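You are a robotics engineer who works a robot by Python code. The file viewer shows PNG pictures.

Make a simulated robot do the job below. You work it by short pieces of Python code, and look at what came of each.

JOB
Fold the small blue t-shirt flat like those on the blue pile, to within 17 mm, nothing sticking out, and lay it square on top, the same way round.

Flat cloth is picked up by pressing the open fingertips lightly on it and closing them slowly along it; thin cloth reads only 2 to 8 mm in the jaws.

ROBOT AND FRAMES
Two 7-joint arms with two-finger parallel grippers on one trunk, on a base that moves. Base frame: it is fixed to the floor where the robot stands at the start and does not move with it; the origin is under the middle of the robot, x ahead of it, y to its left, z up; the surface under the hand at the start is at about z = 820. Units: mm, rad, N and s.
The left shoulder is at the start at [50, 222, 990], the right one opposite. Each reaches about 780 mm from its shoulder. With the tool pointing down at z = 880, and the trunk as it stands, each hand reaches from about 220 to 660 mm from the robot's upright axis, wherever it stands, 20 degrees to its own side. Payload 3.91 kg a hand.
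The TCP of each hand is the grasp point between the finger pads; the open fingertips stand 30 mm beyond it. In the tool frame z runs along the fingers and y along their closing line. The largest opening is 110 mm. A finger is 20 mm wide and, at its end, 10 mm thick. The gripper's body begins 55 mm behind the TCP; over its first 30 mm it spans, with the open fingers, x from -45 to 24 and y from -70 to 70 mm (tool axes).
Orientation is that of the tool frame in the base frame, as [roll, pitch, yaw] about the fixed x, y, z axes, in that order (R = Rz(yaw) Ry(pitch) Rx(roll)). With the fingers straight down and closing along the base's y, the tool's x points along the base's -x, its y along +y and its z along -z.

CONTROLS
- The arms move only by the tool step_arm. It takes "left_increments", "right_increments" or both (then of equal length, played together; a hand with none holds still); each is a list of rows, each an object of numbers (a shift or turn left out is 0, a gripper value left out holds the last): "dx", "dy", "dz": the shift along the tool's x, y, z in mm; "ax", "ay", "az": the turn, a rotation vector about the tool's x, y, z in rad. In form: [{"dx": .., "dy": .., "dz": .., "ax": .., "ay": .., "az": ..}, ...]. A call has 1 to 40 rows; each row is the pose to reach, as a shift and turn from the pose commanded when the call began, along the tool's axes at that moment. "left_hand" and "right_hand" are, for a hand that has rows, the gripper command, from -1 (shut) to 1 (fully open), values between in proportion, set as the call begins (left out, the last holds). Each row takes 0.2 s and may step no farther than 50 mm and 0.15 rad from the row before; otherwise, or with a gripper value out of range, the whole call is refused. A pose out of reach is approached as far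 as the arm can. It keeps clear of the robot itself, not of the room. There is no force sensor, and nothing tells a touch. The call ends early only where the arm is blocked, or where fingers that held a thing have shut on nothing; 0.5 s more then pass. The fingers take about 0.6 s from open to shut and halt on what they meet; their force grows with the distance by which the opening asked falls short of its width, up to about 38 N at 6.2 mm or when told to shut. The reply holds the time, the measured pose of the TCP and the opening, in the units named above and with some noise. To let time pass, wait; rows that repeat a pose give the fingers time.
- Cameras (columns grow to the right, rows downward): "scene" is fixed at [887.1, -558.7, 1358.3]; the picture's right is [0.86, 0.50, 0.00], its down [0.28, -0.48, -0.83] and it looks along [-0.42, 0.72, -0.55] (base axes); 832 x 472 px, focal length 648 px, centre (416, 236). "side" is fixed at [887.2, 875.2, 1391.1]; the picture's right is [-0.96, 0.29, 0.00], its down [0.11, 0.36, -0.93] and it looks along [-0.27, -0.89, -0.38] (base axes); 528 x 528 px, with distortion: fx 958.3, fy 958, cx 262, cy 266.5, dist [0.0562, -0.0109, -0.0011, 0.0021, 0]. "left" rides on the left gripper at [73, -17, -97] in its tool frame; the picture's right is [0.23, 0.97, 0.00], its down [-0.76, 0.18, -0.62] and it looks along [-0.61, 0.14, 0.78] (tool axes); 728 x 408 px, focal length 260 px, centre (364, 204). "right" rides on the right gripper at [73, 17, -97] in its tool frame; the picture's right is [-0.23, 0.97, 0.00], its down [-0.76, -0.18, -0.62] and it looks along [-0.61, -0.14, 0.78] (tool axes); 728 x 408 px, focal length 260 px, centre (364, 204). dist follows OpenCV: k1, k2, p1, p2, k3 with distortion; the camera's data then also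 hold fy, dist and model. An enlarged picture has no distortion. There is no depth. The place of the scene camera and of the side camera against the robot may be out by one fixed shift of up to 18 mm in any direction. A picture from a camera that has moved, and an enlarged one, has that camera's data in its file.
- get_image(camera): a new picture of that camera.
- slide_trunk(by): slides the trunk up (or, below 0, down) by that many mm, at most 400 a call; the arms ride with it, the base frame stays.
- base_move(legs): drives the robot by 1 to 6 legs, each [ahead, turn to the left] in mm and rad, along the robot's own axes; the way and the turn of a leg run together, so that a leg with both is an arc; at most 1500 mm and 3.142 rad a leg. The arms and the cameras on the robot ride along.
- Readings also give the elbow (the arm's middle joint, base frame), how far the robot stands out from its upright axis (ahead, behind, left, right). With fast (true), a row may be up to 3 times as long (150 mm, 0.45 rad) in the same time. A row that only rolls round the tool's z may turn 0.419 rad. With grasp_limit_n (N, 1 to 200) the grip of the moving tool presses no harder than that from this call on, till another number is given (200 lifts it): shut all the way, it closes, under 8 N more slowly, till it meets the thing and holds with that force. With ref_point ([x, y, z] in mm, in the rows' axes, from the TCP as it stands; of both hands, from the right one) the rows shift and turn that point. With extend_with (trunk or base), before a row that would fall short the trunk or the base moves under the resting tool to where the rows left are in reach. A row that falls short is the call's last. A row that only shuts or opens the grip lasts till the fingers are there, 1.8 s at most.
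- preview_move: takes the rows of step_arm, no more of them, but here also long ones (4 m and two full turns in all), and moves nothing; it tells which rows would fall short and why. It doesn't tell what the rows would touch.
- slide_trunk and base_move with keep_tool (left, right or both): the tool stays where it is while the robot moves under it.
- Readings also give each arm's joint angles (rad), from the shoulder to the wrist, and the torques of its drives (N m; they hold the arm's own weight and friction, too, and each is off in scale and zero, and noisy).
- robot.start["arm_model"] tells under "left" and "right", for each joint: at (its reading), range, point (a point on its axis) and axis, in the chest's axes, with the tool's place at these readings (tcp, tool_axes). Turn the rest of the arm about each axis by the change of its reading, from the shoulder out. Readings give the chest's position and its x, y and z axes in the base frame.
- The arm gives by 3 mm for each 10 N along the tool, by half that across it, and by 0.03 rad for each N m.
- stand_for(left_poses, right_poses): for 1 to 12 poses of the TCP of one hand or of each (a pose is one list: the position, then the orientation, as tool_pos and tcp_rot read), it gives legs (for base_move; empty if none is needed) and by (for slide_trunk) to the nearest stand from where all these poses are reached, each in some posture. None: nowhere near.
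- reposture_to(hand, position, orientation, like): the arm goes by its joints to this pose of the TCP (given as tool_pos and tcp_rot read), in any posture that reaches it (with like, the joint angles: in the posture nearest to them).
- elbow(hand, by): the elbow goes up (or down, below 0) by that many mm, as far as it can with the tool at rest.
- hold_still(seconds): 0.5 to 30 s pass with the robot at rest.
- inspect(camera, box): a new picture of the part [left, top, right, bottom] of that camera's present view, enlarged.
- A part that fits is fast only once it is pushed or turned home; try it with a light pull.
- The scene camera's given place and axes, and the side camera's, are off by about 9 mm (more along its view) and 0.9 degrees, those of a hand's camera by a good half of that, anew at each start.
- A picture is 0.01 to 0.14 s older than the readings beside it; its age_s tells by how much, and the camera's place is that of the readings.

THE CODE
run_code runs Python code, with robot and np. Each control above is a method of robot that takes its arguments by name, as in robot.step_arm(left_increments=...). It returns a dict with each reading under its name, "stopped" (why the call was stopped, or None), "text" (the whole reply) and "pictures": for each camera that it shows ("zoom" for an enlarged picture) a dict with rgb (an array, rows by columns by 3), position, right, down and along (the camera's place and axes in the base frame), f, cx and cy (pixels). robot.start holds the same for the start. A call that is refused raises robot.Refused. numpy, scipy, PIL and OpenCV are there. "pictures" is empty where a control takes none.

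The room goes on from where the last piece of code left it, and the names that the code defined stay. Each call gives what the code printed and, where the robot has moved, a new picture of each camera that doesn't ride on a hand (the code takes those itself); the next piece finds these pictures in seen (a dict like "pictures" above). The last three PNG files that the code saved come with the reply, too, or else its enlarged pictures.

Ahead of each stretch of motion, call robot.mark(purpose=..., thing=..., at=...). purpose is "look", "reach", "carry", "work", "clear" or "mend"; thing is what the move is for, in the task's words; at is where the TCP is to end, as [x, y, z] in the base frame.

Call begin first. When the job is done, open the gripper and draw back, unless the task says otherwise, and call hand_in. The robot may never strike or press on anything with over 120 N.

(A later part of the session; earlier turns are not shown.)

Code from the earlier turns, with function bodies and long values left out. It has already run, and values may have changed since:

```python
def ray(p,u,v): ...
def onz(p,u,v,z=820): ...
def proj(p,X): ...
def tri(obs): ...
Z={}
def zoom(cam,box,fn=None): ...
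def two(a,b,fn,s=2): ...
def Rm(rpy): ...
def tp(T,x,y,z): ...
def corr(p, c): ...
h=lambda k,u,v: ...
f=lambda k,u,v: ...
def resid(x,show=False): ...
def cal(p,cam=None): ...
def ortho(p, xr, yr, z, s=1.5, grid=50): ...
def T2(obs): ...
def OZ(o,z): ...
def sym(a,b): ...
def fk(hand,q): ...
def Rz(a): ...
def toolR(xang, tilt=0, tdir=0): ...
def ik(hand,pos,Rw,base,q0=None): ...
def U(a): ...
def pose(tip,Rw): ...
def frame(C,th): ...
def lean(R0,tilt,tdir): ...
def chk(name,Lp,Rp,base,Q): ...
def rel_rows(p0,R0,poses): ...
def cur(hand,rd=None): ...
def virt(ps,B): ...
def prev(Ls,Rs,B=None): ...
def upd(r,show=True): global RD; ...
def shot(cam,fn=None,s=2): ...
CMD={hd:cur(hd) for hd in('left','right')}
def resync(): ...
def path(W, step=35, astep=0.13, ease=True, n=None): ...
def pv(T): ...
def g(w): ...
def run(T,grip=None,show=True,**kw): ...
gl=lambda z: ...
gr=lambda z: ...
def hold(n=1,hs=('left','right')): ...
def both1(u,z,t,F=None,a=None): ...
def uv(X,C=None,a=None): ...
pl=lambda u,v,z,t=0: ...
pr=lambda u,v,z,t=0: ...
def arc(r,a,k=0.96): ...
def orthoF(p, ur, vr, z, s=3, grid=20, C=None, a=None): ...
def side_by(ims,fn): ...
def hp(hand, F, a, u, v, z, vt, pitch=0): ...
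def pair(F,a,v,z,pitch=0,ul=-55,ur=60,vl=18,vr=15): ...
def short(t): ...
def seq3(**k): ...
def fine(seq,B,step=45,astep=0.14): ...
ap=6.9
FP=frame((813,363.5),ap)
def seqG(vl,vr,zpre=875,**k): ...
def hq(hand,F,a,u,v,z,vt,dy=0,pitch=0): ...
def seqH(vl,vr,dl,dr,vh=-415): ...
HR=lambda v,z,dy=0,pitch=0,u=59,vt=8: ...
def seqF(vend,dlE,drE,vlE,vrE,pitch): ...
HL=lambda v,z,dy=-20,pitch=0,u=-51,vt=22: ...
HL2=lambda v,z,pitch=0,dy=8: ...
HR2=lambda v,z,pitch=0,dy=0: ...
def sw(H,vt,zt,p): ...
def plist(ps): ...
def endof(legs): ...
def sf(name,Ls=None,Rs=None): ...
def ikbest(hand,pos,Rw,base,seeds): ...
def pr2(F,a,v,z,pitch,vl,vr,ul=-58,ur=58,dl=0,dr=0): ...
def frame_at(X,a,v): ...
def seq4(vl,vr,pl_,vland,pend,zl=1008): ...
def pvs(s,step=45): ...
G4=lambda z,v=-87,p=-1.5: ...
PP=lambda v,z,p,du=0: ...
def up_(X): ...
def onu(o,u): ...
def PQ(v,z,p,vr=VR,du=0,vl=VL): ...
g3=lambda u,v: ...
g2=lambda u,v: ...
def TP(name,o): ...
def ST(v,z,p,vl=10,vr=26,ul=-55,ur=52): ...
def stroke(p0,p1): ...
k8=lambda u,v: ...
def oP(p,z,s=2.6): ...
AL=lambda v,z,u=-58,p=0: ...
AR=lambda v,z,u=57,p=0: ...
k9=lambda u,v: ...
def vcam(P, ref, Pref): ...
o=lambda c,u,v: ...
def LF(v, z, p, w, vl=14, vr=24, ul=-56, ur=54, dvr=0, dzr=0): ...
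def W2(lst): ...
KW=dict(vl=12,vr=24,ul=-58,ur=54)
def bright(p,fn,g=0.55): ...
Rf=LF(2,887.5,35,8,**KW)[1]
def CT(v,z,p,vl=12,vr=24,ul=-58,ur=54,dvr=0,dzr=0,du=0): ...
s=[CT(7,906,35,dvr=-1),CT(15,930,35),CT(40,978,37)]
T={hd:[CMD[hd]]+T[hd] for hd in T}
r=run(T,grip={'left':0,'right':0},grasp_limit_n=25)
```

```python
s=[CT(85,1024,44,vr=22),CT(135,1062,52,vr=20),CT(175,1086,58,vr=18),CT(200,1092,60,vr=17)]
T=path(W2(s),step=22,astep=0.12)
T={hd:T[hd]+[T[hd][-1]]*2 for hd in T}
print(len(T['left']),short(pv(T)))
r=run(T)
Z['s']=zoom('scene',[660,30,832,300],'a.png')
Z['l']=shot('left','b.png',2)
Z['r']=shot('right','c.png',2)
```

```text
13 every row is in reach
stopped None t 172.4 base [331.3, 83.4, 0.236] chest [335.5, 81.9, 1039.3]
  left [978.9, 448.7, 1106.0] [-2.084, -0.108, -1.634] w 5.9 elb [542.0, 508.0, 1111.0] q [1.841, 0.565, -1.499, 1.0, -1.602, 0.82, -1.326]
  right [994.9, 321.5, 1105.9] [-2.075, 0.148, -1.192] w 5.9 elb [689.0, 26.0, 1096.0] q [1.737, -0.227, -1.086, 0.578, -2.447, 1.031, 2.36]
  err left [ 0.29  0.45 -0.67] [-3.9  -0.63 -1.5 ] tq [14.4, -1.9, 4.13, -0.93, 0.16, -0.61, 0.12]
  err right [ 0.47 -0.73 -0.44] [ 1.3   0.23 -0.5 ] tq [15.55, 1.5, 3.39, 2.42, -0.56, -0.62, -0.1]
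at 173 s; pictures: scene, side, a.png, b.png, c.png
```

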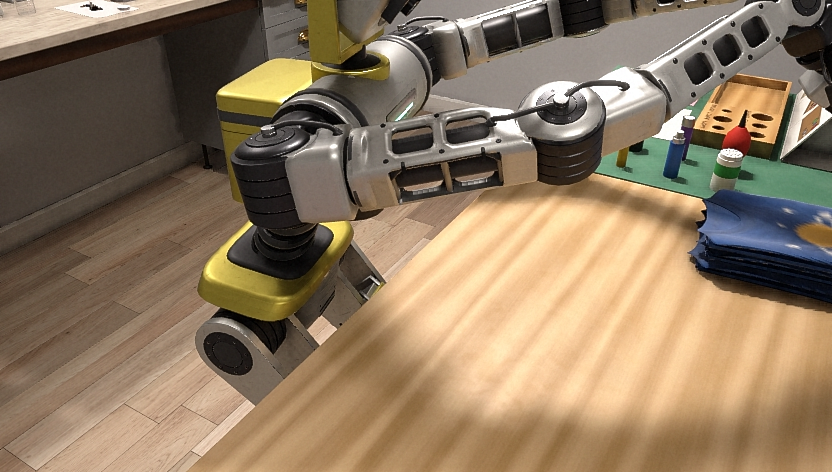

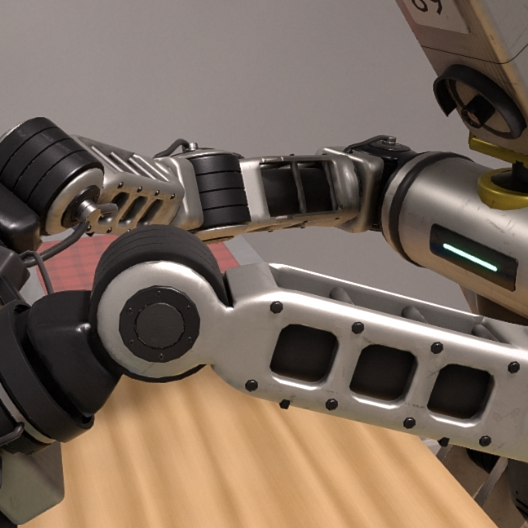

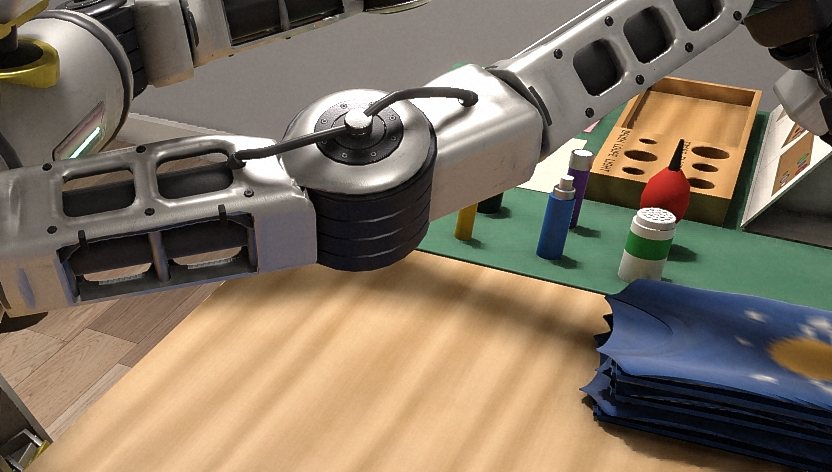

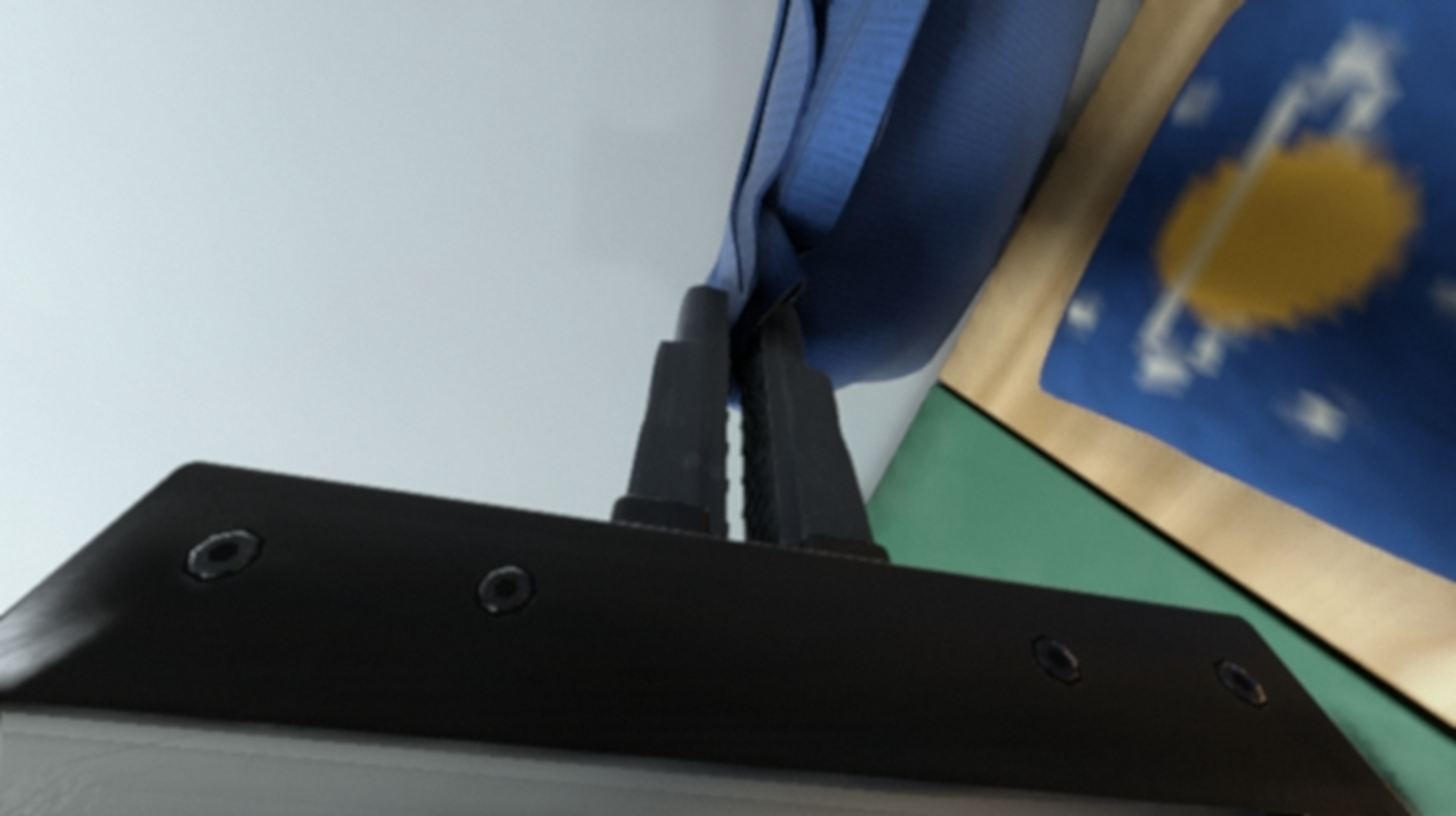

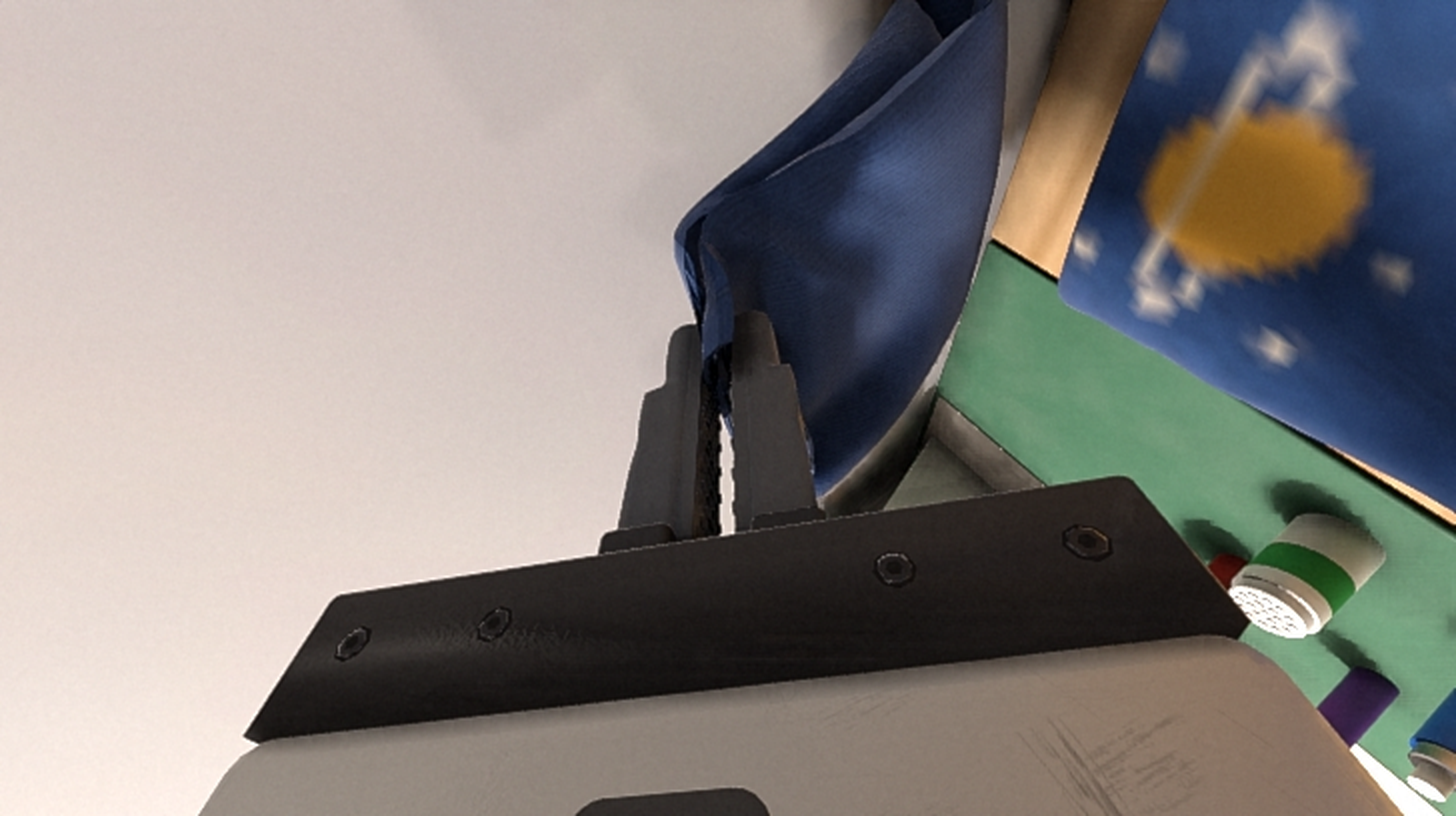

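```python
def vz(o):
    p,d=ray(cal(o[0]),o[1],o[2]); P_=up_(p); e=U(ap-90); n=U(ap)
    return P_,np.array([d@e,d@n,d[2]])
def at_dist(o,tip,Ld):
    P_,d=vz(o); ts=np.linspace(0,500,2001); X=P_+ts[:,None]*d
    dd=np.hypot(X[:,1]-tip[0],X[:,2]-tip[1]); i0=np.argmin(dd); i=i0+np.argmin(abs(dd[i0:]-Ld)); return X[i].round(1)
for k,pxs in (('r',[(1005,0),(1002,100),(992,200),(960,320),(880,440),(825,497)]),('l',[(1095,0),(1050,140),(1010,235),(980,290),(925,365),(835,387)])):
    print(k,vz(h(k,*pxs[0]))[0])
    for px in pxs:
        P_,d=vz(h(k,*px)); print('  ',px,'ang from vertical',round(np.degrees(np.arctan2(d[1],-d[2])),1),[at_dist(h(k,*px),(200,1092),L_) for L_ in(165,180)])
print('pile far edge',[up_(OZ(h('l',*px),880)) for px in[(1040,380),(1110,220),(1180,90),(1235,10)]],[up_(OZ(h('r',*px),880)) for px in[(1058,290),(1110,130),(1165,0)]])
print('wall foot',[up_(OZ(h('l',*px),820)) for px in[(940,380),(1040,200),(1140,0)]],[up_(OZ(h('r',*px),820)) for px in[(993,240),(1070,0)]])
Z['lz']=zoom('left',[380,0,660,230]); bright(Z['lz'],'b.png',0.7)
Z['rz']=zoom('right',[330,0,620,260]); bright(Z['rz'],'c.png',0.7)
```

```text
r [ 166.2  105.3 1124.9]
   (1005, 0) ang from vertical 35.8 [array([ 73.4, 243.6, 932.8]), array([ 67.2, 252.9, 919.9])]
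   (1002, 100) ang from vertical 34.4 [array([ 39.7, 237.7, 931.3]), array([ 31.2, 246.7, 918.2])]
   (992, 200) ang from vertical 33.3 [array([ -5.1, 233. , 930.3]), array([-16.8, 241.7, 917. ])]
   (960, 320) ang from vertical 33.9 [array([-89.2, 235.8, 930.9]), array([-106.7,  244.7,  917.6])]
   (880, 440) ang from vertical 44.6 [array([-269.2,  277.8,  949.8]), array([-269.2,  277.8,  949.8])]
   (825, 497) ang from vertical 58.1 [array([-292. ,  275.4, 1019.2]), array([-292. ,  275.4, 1019.2])]
l [ -19.6   97.8 1168.3]
   (1095, 0) ang from vertical 30.7 [array([ 62.6, 238.6, 931.5]), array([ 67.2, 246.5, 918.1])]
   (1050, 140) ang from vertical 29.6 [array([ 14.9, 232.7, 930.3]), array([ 16.9, 240.5, 916.7])]
   (1010, 235) ang from vertical 29.4 [array([-23.4, 231.8, 930.2]), array([-23.6, 239.5, 916.5])]
   (980, 290) ang from vertical 29.8 [array([-49.2, 234.2, 930.5]), array([-50.9, 242. , 916.9])]
   (925, 365) ang from vertical 31.8 [array([-92.1, 243.8, 933. ]), array([-96.2, 252.1, 919.7])]
   (835, 387) ang from vertical 40.0 [array([-123.2,  282. ,  948.7]), array([-128.6,  291.6,  937.1])]
pile far edge [array([-86.9, 211.3, 880. ]), array([ -7.1, 217.3, 880. ]), array([ 46. , 216.5, 880. ]), array([ 73.7, 212.1, 880. ])] [array([-85.3, 211.4, 880. ]), array([  8.8, 216.9, 880. ]), array([ 57.9, 215.4, 880. ])]
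wall foot [array([-131.6,  297.6,  820. ]), array([ -1.8, 285.1, 820. ]), array([ 99.8, 280.8, 820. ])] [array([-134. ,  296.9,  820. ]), array([ 24.7, 287. , 820. ])]
at 173 s; pictures: b.png, c.png
```

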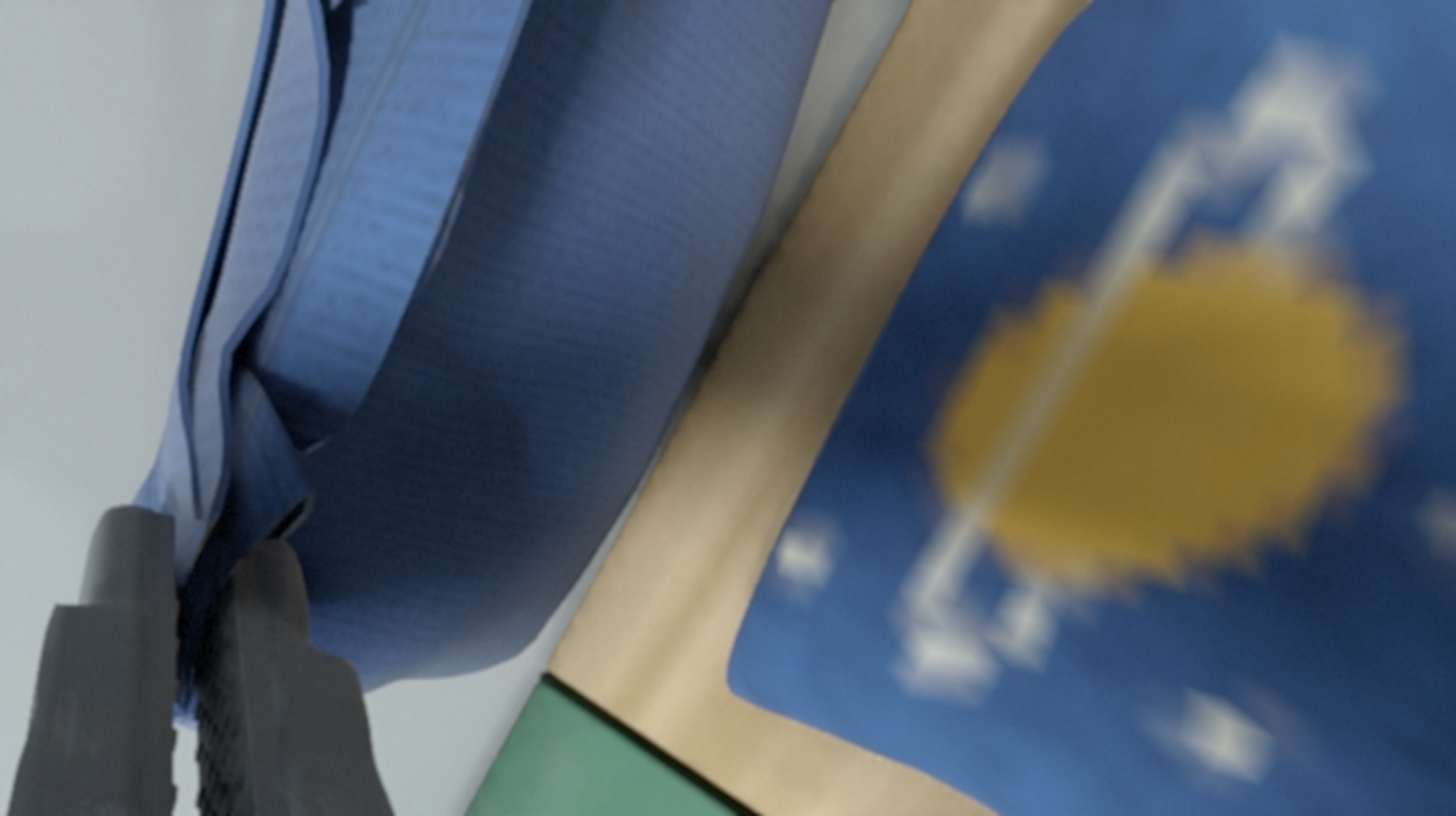

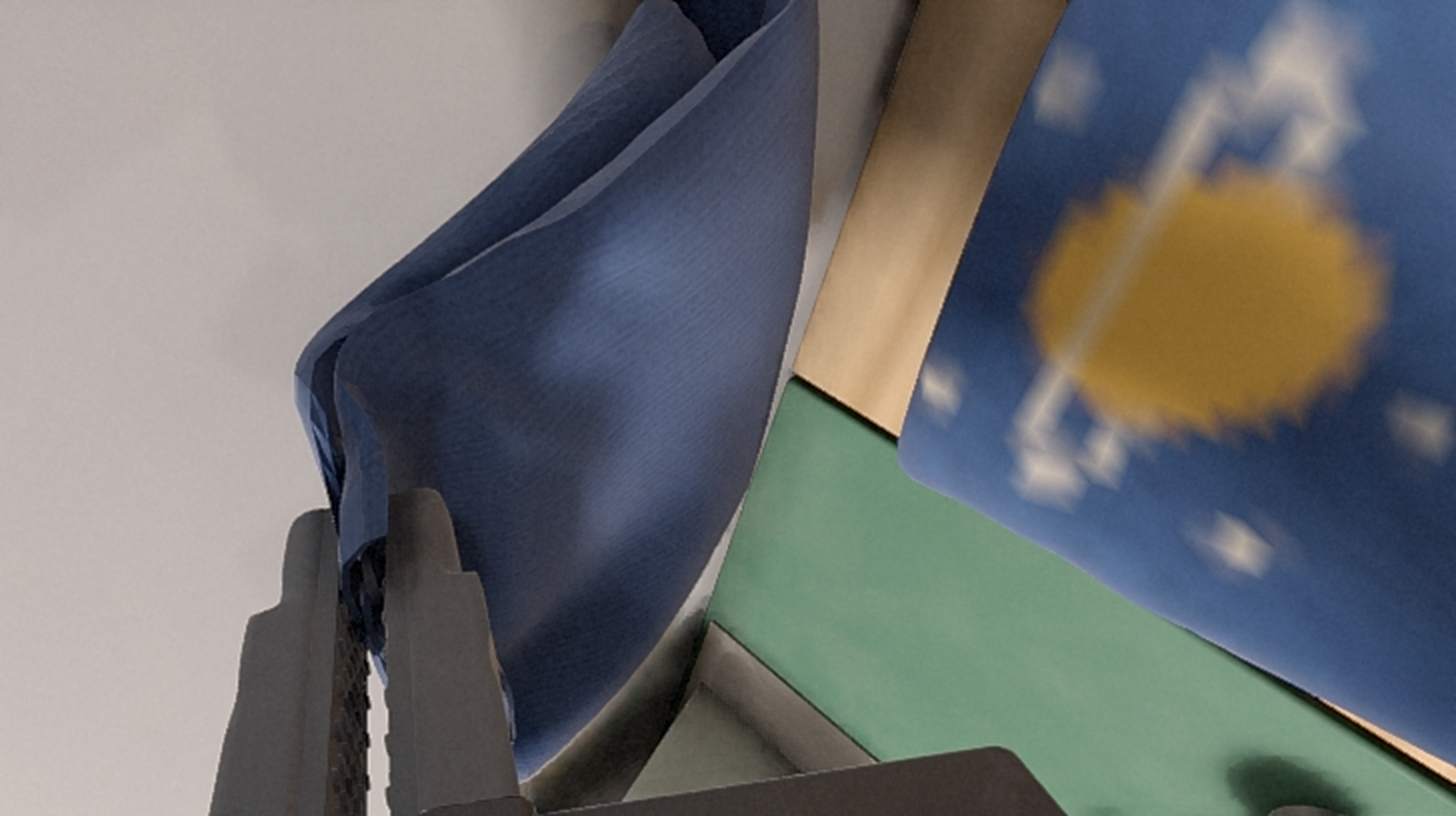

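```python
s=[CT(182,1078,60,vr=17),CT(172,1058,59,vr=17),CT(150,1041,53,vr=18),CT(112,1016,45,vr=20),CT(72,982,38,vr=22)]
T=path(W2(s),step=13,astep=0.08)
print(len(T['left']),short(pv(T)))
robot.mark(purpose='carry',thing='small blue t-shirt: lay it square on the pile',at=[float(x) for x in CT(24,900,45)[0][0]])
r=run(T)
Z['s']=zoom('scene',[660,110,832,300],'a.png')
Z['l']=shot('left','b.png',2)
Z['r']=shot('right','c.png',2)
```

```text
14 every row is in reach
stopped None t 176.5 base [331.3, 83.4, 0.236] chest [335.4, 81.9, 1040.8]
  left [858.8, 433.9, 1004.7] [-2.468, -0.164, -1.581] w 5.9 elb [477.0, 564.0, 1096.0] q [1.84, 0.859, -1.599, 1.532, -1.569, 1.082, -1.049]
  right [875.5, 305.0, 1003.3] [-2.443, 0.304, -1.211] w 5.9 elb [721.0, -34.0, 1020.0] q [1.468, -0.002, -1.054, 1.281, -2.316, 1.436, 2.672]
  err left [-0.03  0.15 -0.42] [ 0.58  0.37 -0.57] tq [11.21, -2.27, 4.84, -1.97, 0.15, -0.4, 0.04]
  err right [ 0.18 -0.33 -0.62] [ 3.51  2.98 -3.95] tq [14.81, -1.01, 6.0, 1.43, -0.28, -0.42, -0.04]
at 177 s; pictures: scene, side, a.png, b.png, c.png
```

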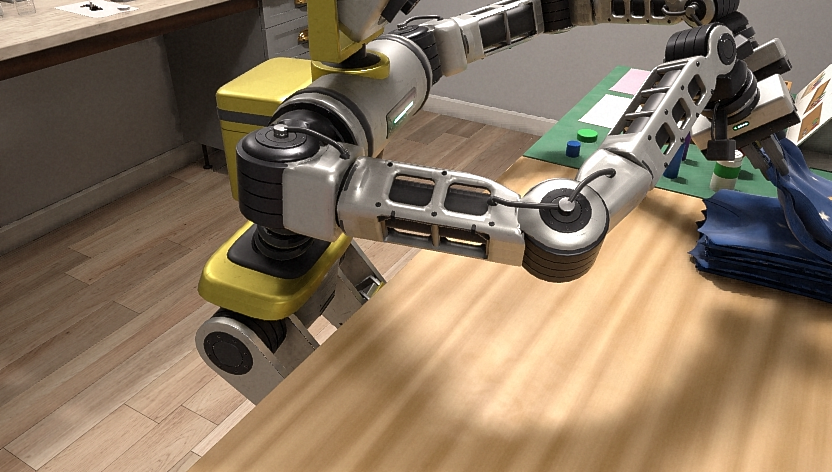

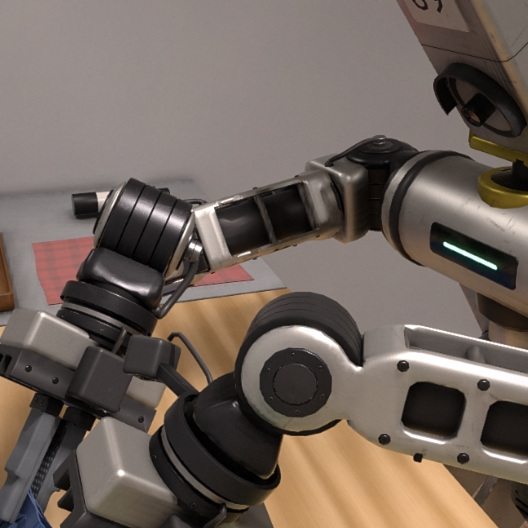

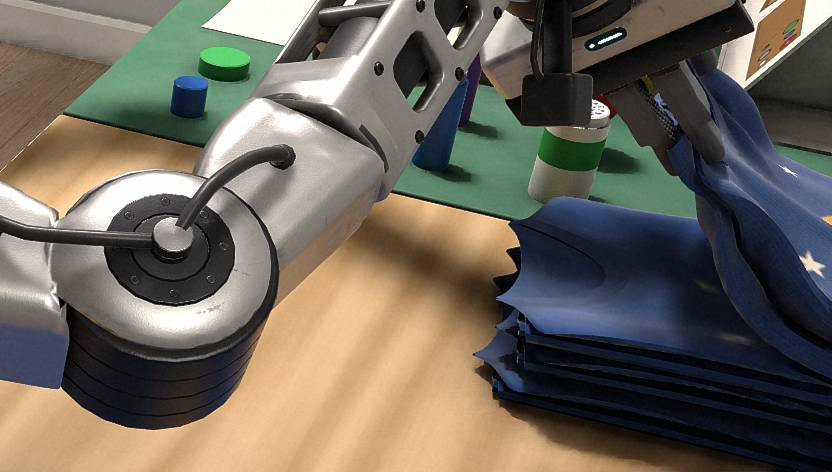

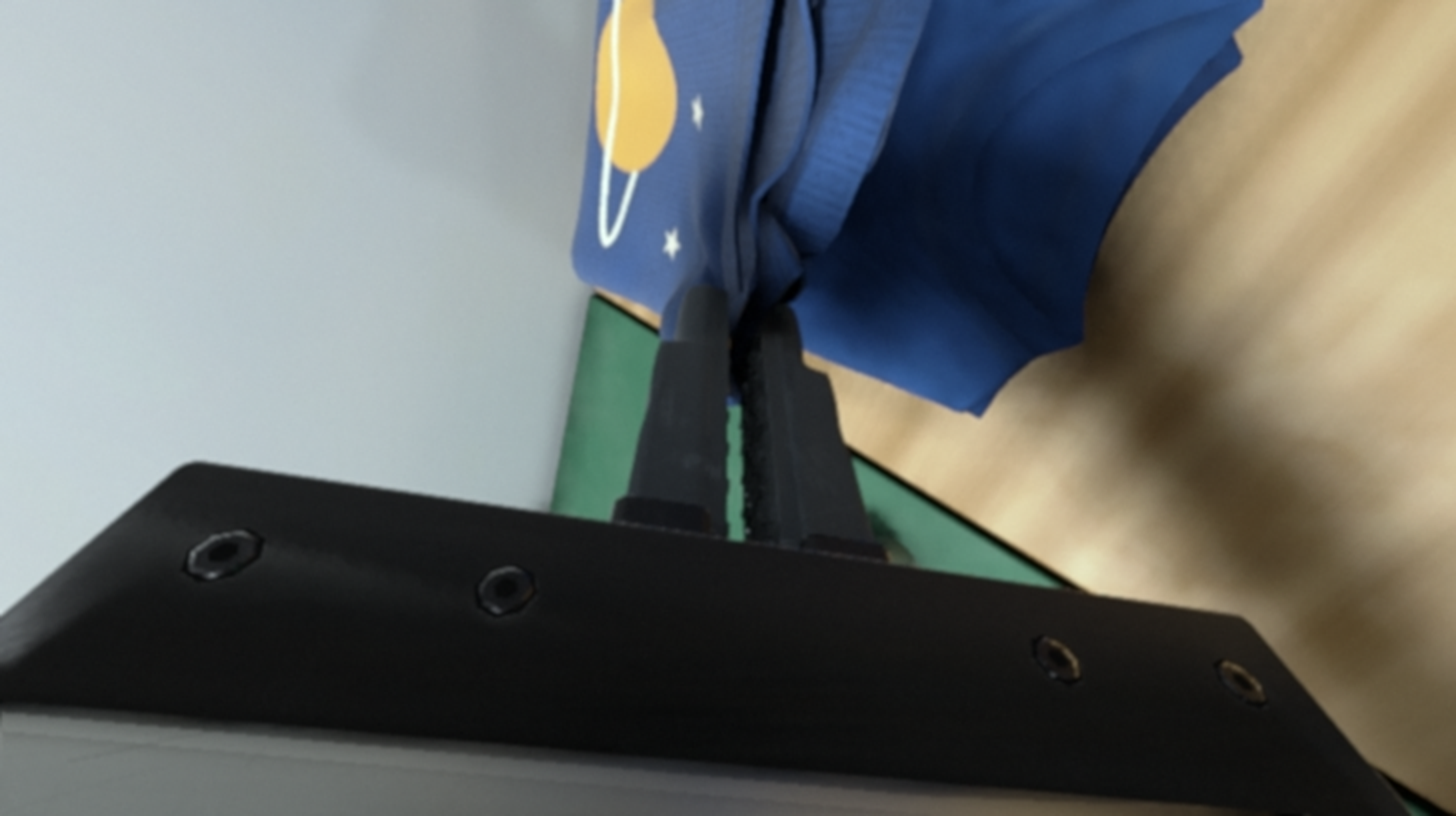

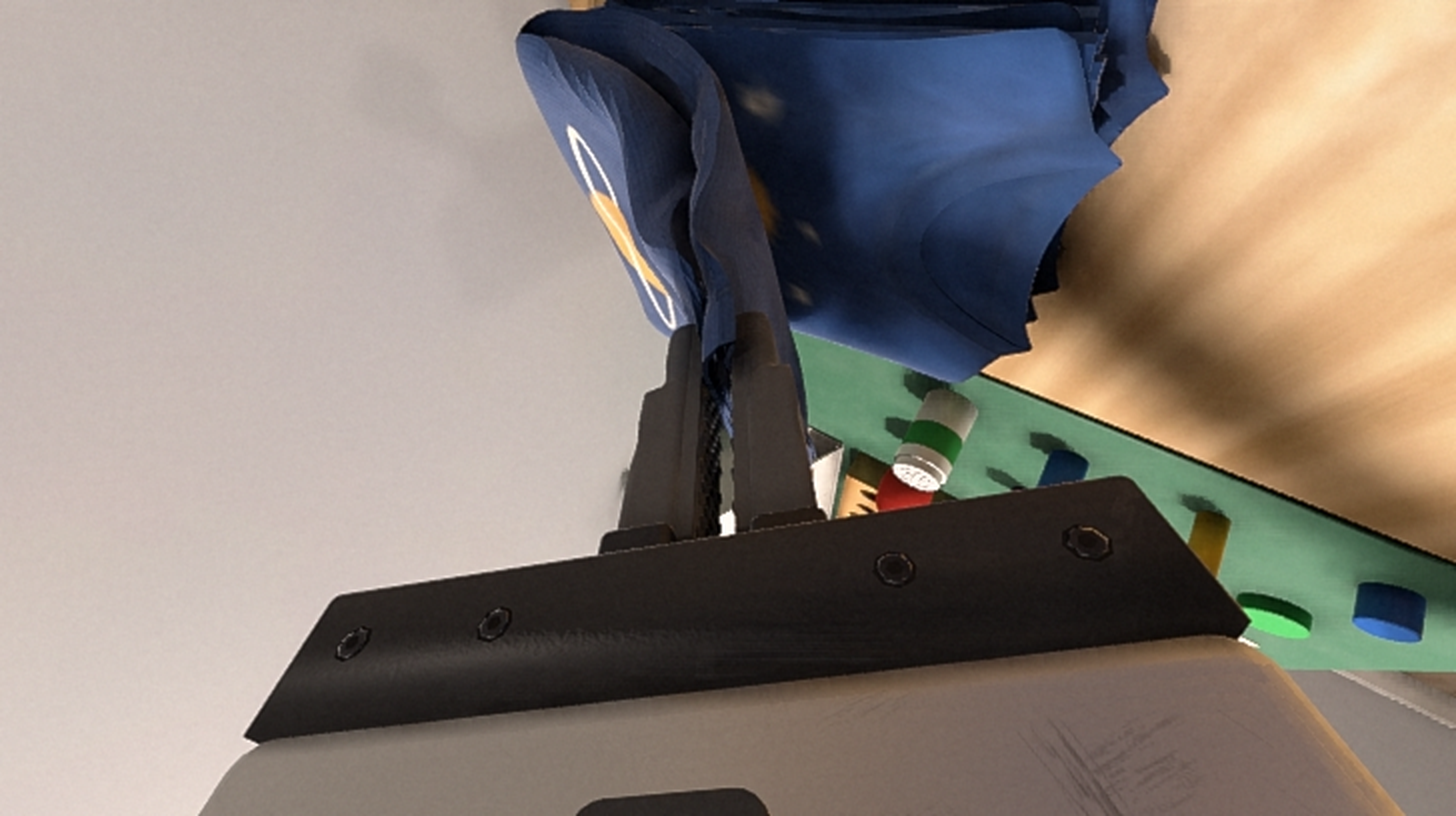

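```python
c170=vcam((np.array([844.2,300.0,999.8]),Rm([-2.452,0.333,-1.189])),Z['r'],cur('right'))
c167=vcam(LF(2,887.5,35,8,**KW)[1],Z['r'],cur('right'))
for u in(76,82):
    print(u,'now',[up_(onu(h('r',*px),u)) for px in[(516,42),(545,10),(580,9),(607,3)]])
    print(u,'t170',[up_(onu(o(c170,*px),u)) for px in[(499,58),(512,30),(545,22),(506,8)]])
    print(u,'t167',[up_(onu(o(c167,*px),u)) for px in[(285,215),(300,180),(325,162),(304,128)]])
print('left corner',[up_(OZ(h('l',573,265),z)) for z in(900,910,920)],[up_(OZ(h('l',598,10),z)) for z in(900,910,920)])
TP('ringR',[h('r',570,126),h('l',622,-60)]) if 0 else None
TP('ringL',[h('r',672,328),h('l',608,245)])
TP('starL',[f('s',790,171),h('l',671,243)])
Z['rz']=zoom('right',[240,0,400,90]); bright(Z['rz'],'c.png',0.55)
```

```text
76 now [array([ 76. , 227.3, 896.5]), array([ 76. , 231.1, 872.9]), array([ 76. , 212. , 869.8]), array([ 76. , 200.9, 864. ])]
76 t170 [array([ 76. , 182.4, 908.5]), array([ 76. , 190.4, 891.6]), array([ 76. , 177.6, 884.1]), array([ 76. , 206.2, 878.6])]
76 t167 [array([ 76. , 169.2, 914.4]), array([ 76. , 179.6, 899.2]), array([ 76. , 176.5, 888.5]), array([ 76. , 207.2, 876.1])]
82 now [array([ 82. , 213.4, 905.4]), array([ 82. , 217.1, 883.2]), array([ 82. , 199.1, 880.3]), array([ 82. , 188.7, 874.8])]
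82 t170 [array([ 82., 170., 916.]), array([ 82. , 177.6, 900.1]), array([ 82. , 165.5, 893. ]), array([ 82. , 192.4, 887.9])]
82 t167 [array([ 82. , 155.4, 916.7]), array([ 82. , 165.2, 902.3]), array([ 82. , 162.3, 892.3]), array([ 82. , 191.2, 880.7])]
left corner [array([-90.4, 228.5, 900. ]), array([-86.6, 216.9, 910. ]), array([-82.9, 205.2, 920. ])] [array([ 23.5, 227.6, 900. ]), array([ 21.2, 216. , 910. ]), array([ 19. , 204.4, 920. ])]
ringL [-66.4 179.1 923.8] [array([-0.3,  0.1]), array([0.4, 0.2])]
starL [-53.2 134.4 937.3] [array([-1. ,  0.4]), array([-0.7, -0. ])]
at 177 s; pictures: c.png
```

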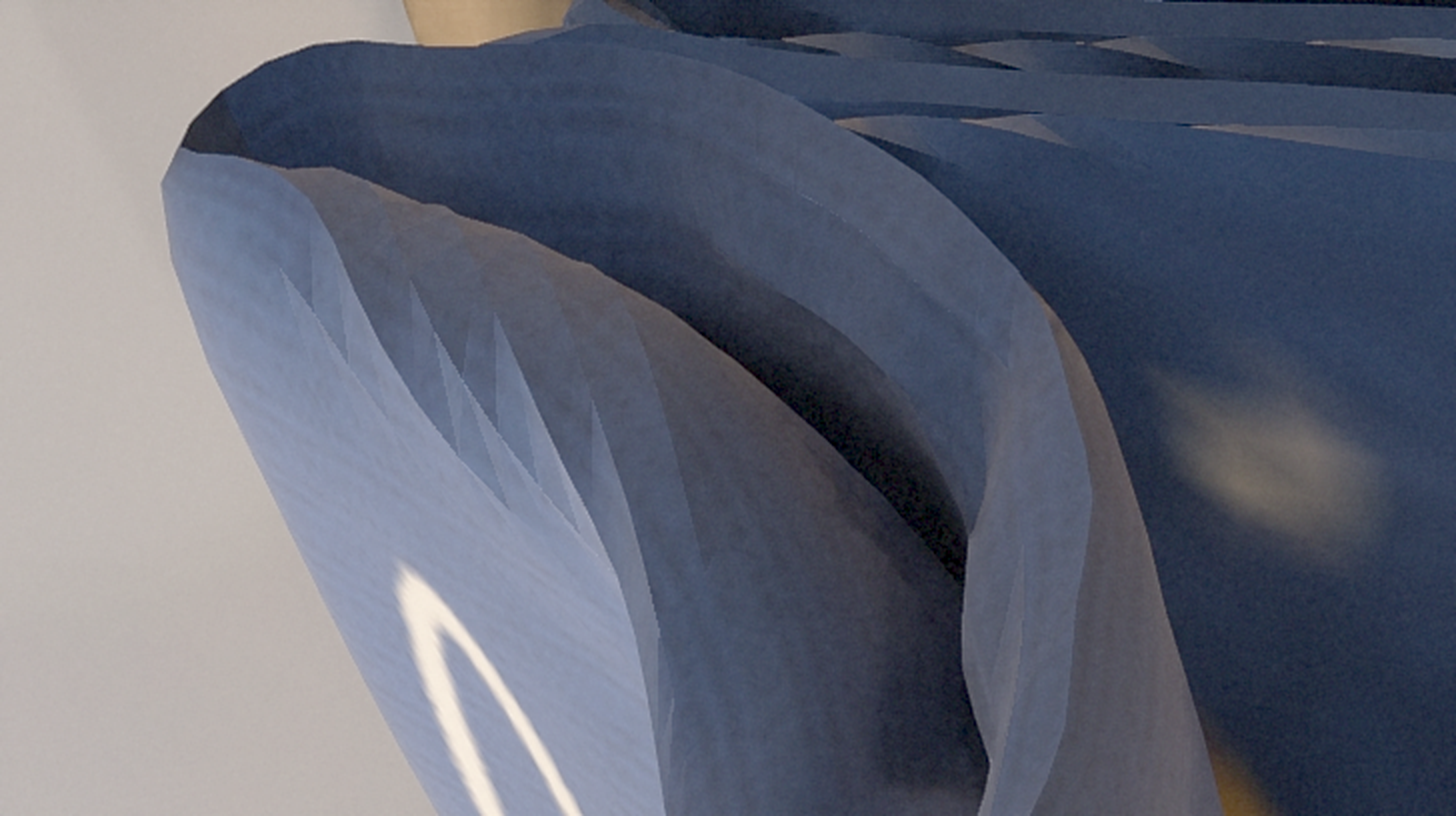

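```python
s=[CT(57,972,38,vr=23),CT(40,940,42,vr=24),CT(31,915,46),CT(28.5,901.5,48,dzr=1)]
T=path(W2(s),step=12,astep=0.08)
print(len(T['left']),short(pv(T)))
r=run(T)
Z['s']=zoom('scene',[675,150,832,310],'a.png')
Z['l']=shot('left','b.png',2)
Z['r']=shot('right','c.png',2)
```

```text
10 every row is in reach
stopped None t 179.4 base [331.3, 83.4, 0.236] chest [335.4, 81.9, 1039.9]
  left [811.6, 427.9, 920.9] [-2.297, -0.141, -1.606] w 5.9 elb [420.0, 594.0, 1057.0] q [1.698, 1.093, -1.707, 1.927, -1.99, 0.778, -0.747]
  right [829.4, 298.7, 920.5] [-2.264, 0.276, -1.133] w 5.9 elb [719.0, -71.0, 957.0] q [1.267, 0.12, -1.239, 1.642, -2.615, 1.347, 2.897]
  err left [-0.33 -0.18 -0.24] [-1.28  4.15  0.46] tq [9.14, -1.03, 4.68, -1.19, 0.07, -0.29, 0.02]
  err right [ 0.37 -0.05 -0.34] [-1.66  4.38 -0.84] tq [12.68, -1.17, 6.82, 1.99, -0.59, -0.27, -0.09]
at 180 s; pictures: scene, side, a.png, b.png, c.png
```

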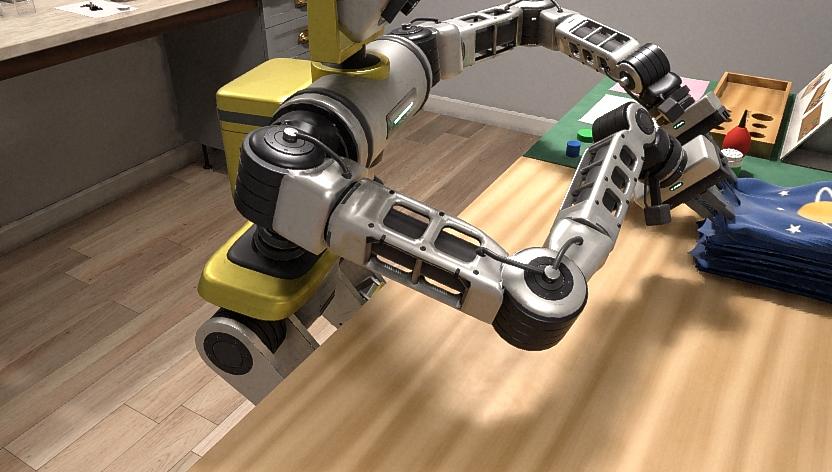

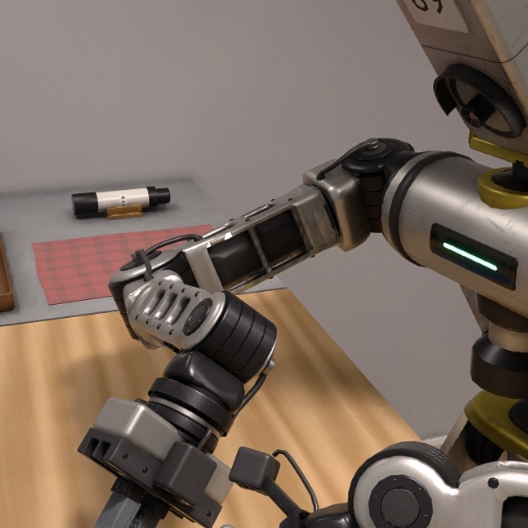

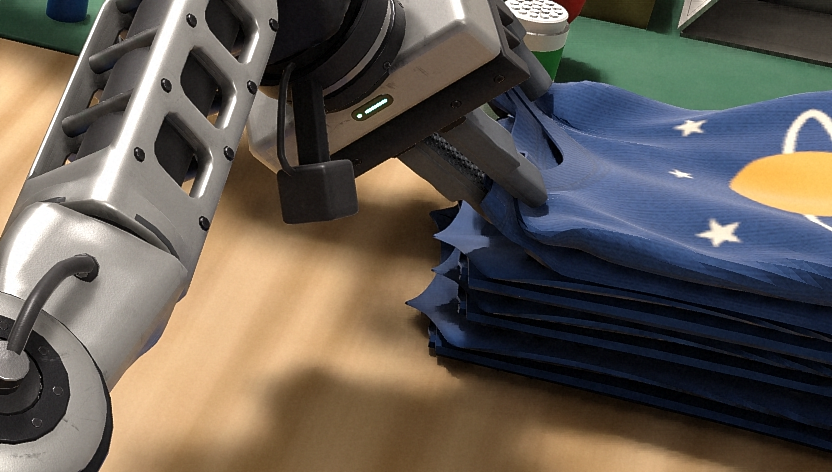

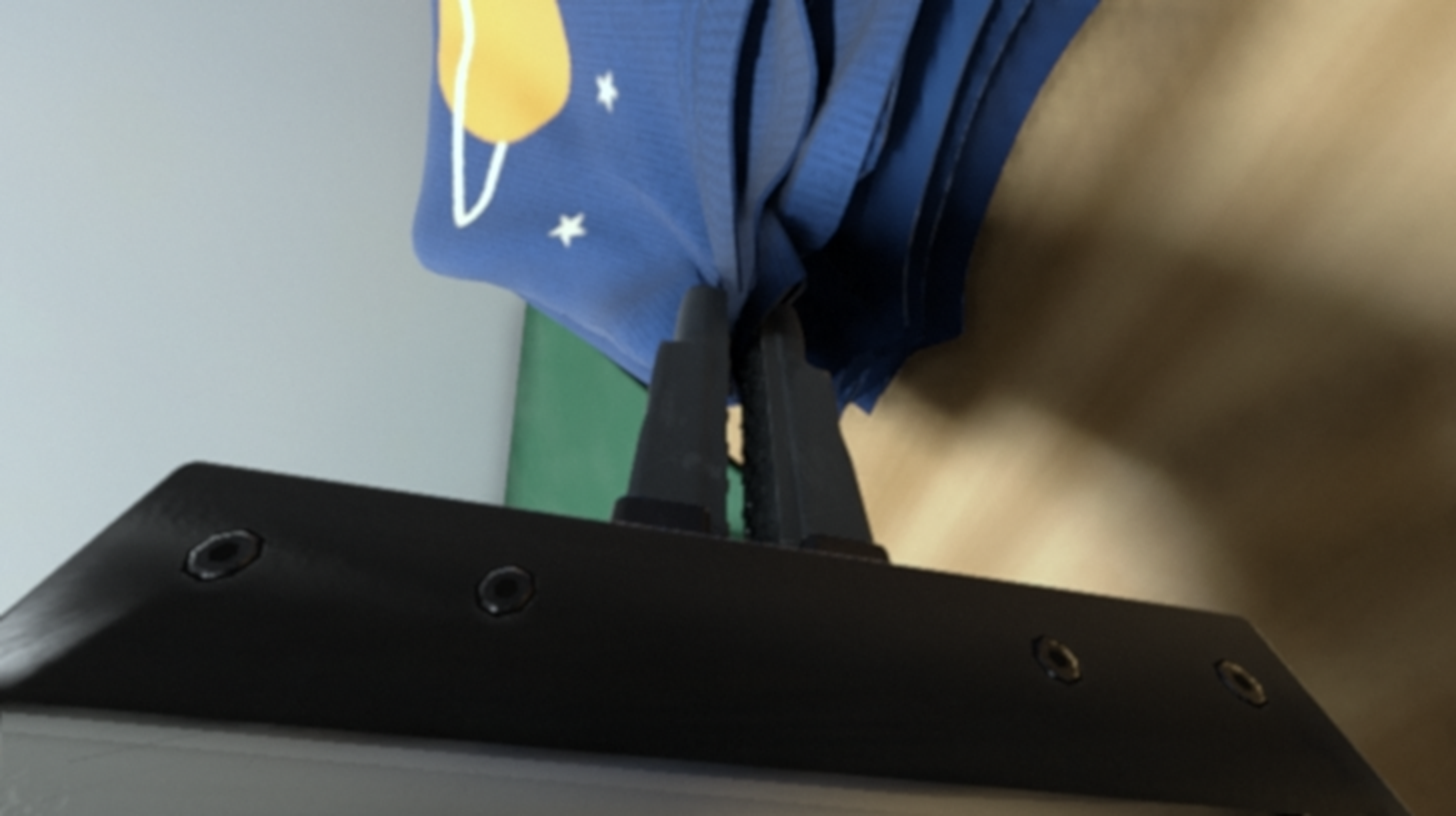

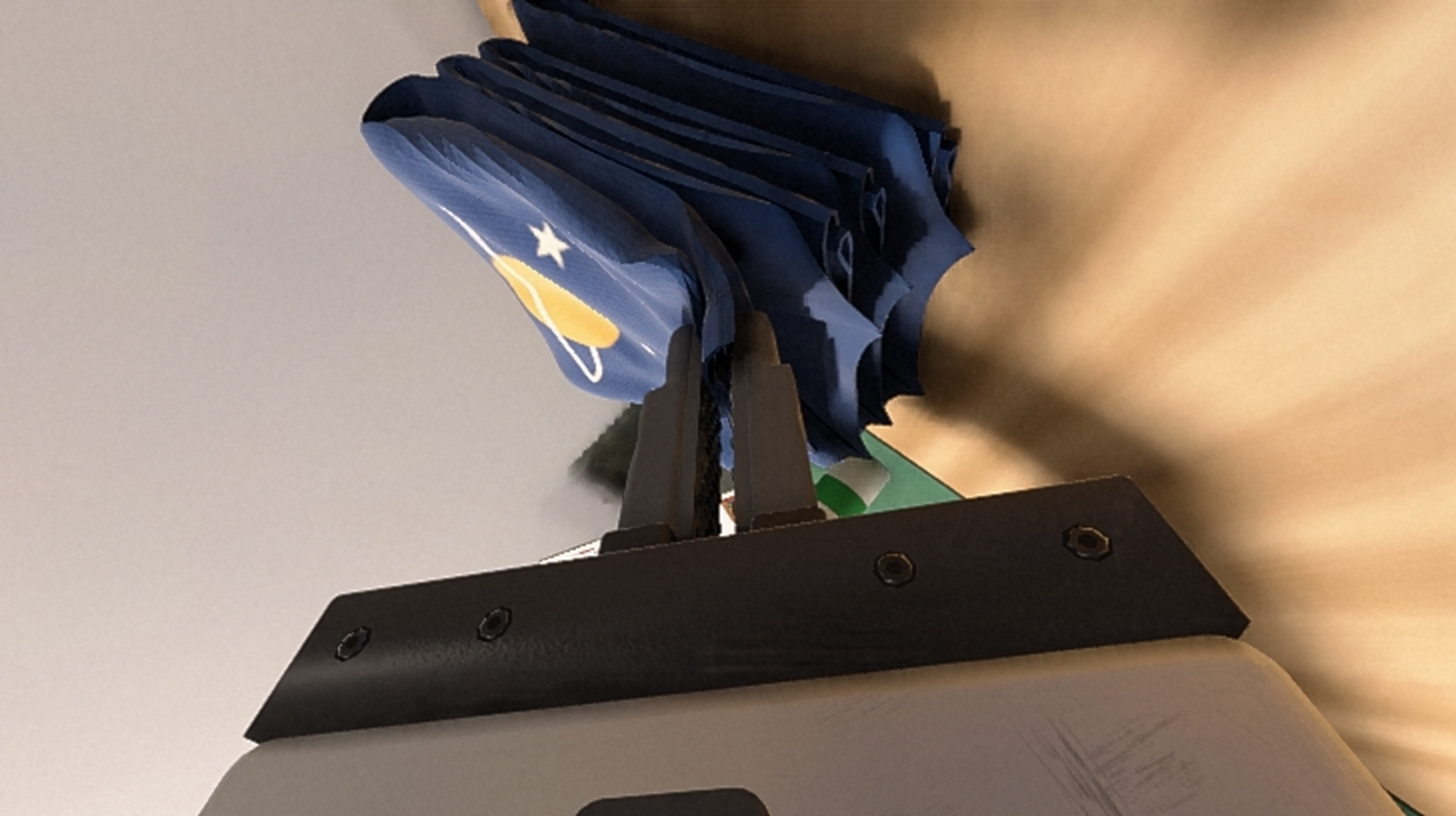

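```python
c177=vcam((np.array([875.5,305.0,1003.3]),Rm([-2.443,0.304,-1.211])),Z['r'],cur('right'))
for u in(76,80,84):
    print(u,'packet',[up_(onu(h('r',*px),u)) for px in[(361,125),(375,98),(405,76)]],'top',up_(onu(h('r',437,66),u)),'mid',up_(onu(h('r',480,48),u)))
TP('top nose',[h('r',437,66),o(c167,304,128),o(c170,506,8)])
TP('starR',[f('s',720,234),h('r',549,245)])
TP('starL',[f('s',689,128),h('l',568,229)])
TP('small',[f('s',680,175),h('l',607,92)])
TP('ringL',[h('r',597,381),h('l',462,226),f('s',815,110)])
TP('top peak',[f('s',433,236),h('r',882,334)])
TP('top hem',[f('s',467,279),h('r',834,210)])
print('left corner',[up_(OZ(h('l',414,245),z)) for z in(910,920,930)],[up_(OZ(h('l',432,10),z)) for z in(910,920,930)])
Z['rz']=zoom('right',[170,10,370,150]); bright(Z['rz'],'c.png',0.55)
side_by([oP(Z['l'],908),oP(Z['r'],908),oP(Z['s'],908)],'b.png')
```

```text
76 packet [array([ 76. , 206.3, 915.9]), array([ 76. , 217.2, 903.1]), array([ 76. , 216.8, 887.7])] top [ 76.  207.1 876.7] mid [ 76.  197.4 860.1]
80 packet [array([ 80. , 196.2, 917.1]), array([ 80. , 206.7, 904.8]), array([ 80. , 206.3, 890.1])] top [ 80.  197.  879.5] mid [ 80.  187.6 863.6]
84 packet [array([ 84. , 186.2, 918.3]), array([ 84. , 196.2, 906.5]), array([ 84. , 195.9, 892.4])] top [ 84.  187.  882.2] mid [ 84.  177.9 867. ]
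top nose [ 74.3 210.9 875.4] [array([ 0.4, -0. ]), array([0. , 0.5]), array([-0.3, -0.5])]
starR [ 50.7 114.3 905.1] [array([ 0. , -0.5]), array([ 0.1, -0.3])]
starL [-52.1 102.4 906.4] [array([-0.4,  0.5]), array([-0.5,  0.1])]
small [-11.3  99.5 899.6] [array([-0.9,  0.8]), array([-0.9,  0.1])]
ringL [-66.5 152.8 920.5] [array([-2.1, -1. ]), array([-0.9,  2.4]), array([-5.1,  2.2])]
top peak [ 45.3  -2.2 869.4] [array([ 0. , -0.1]), array([ 0. , -0.1])]
top hem [ 81.9  15.2 869.2] [array([-1.9,  2.5]), array([-2.3,  2.2])]
left corner [array([-95.1, 240.7, 910. ]), array([-86.4, 207. , 920. ]), array([-77.7, 173.3, 930. ])] [array([  4.1, 208.9, 910. ]), array([  1.5, 178.9, 920. ]), array([ -1.1, 148.8, 930. ])]
at 180 s; pictures: c.png, b.png
```

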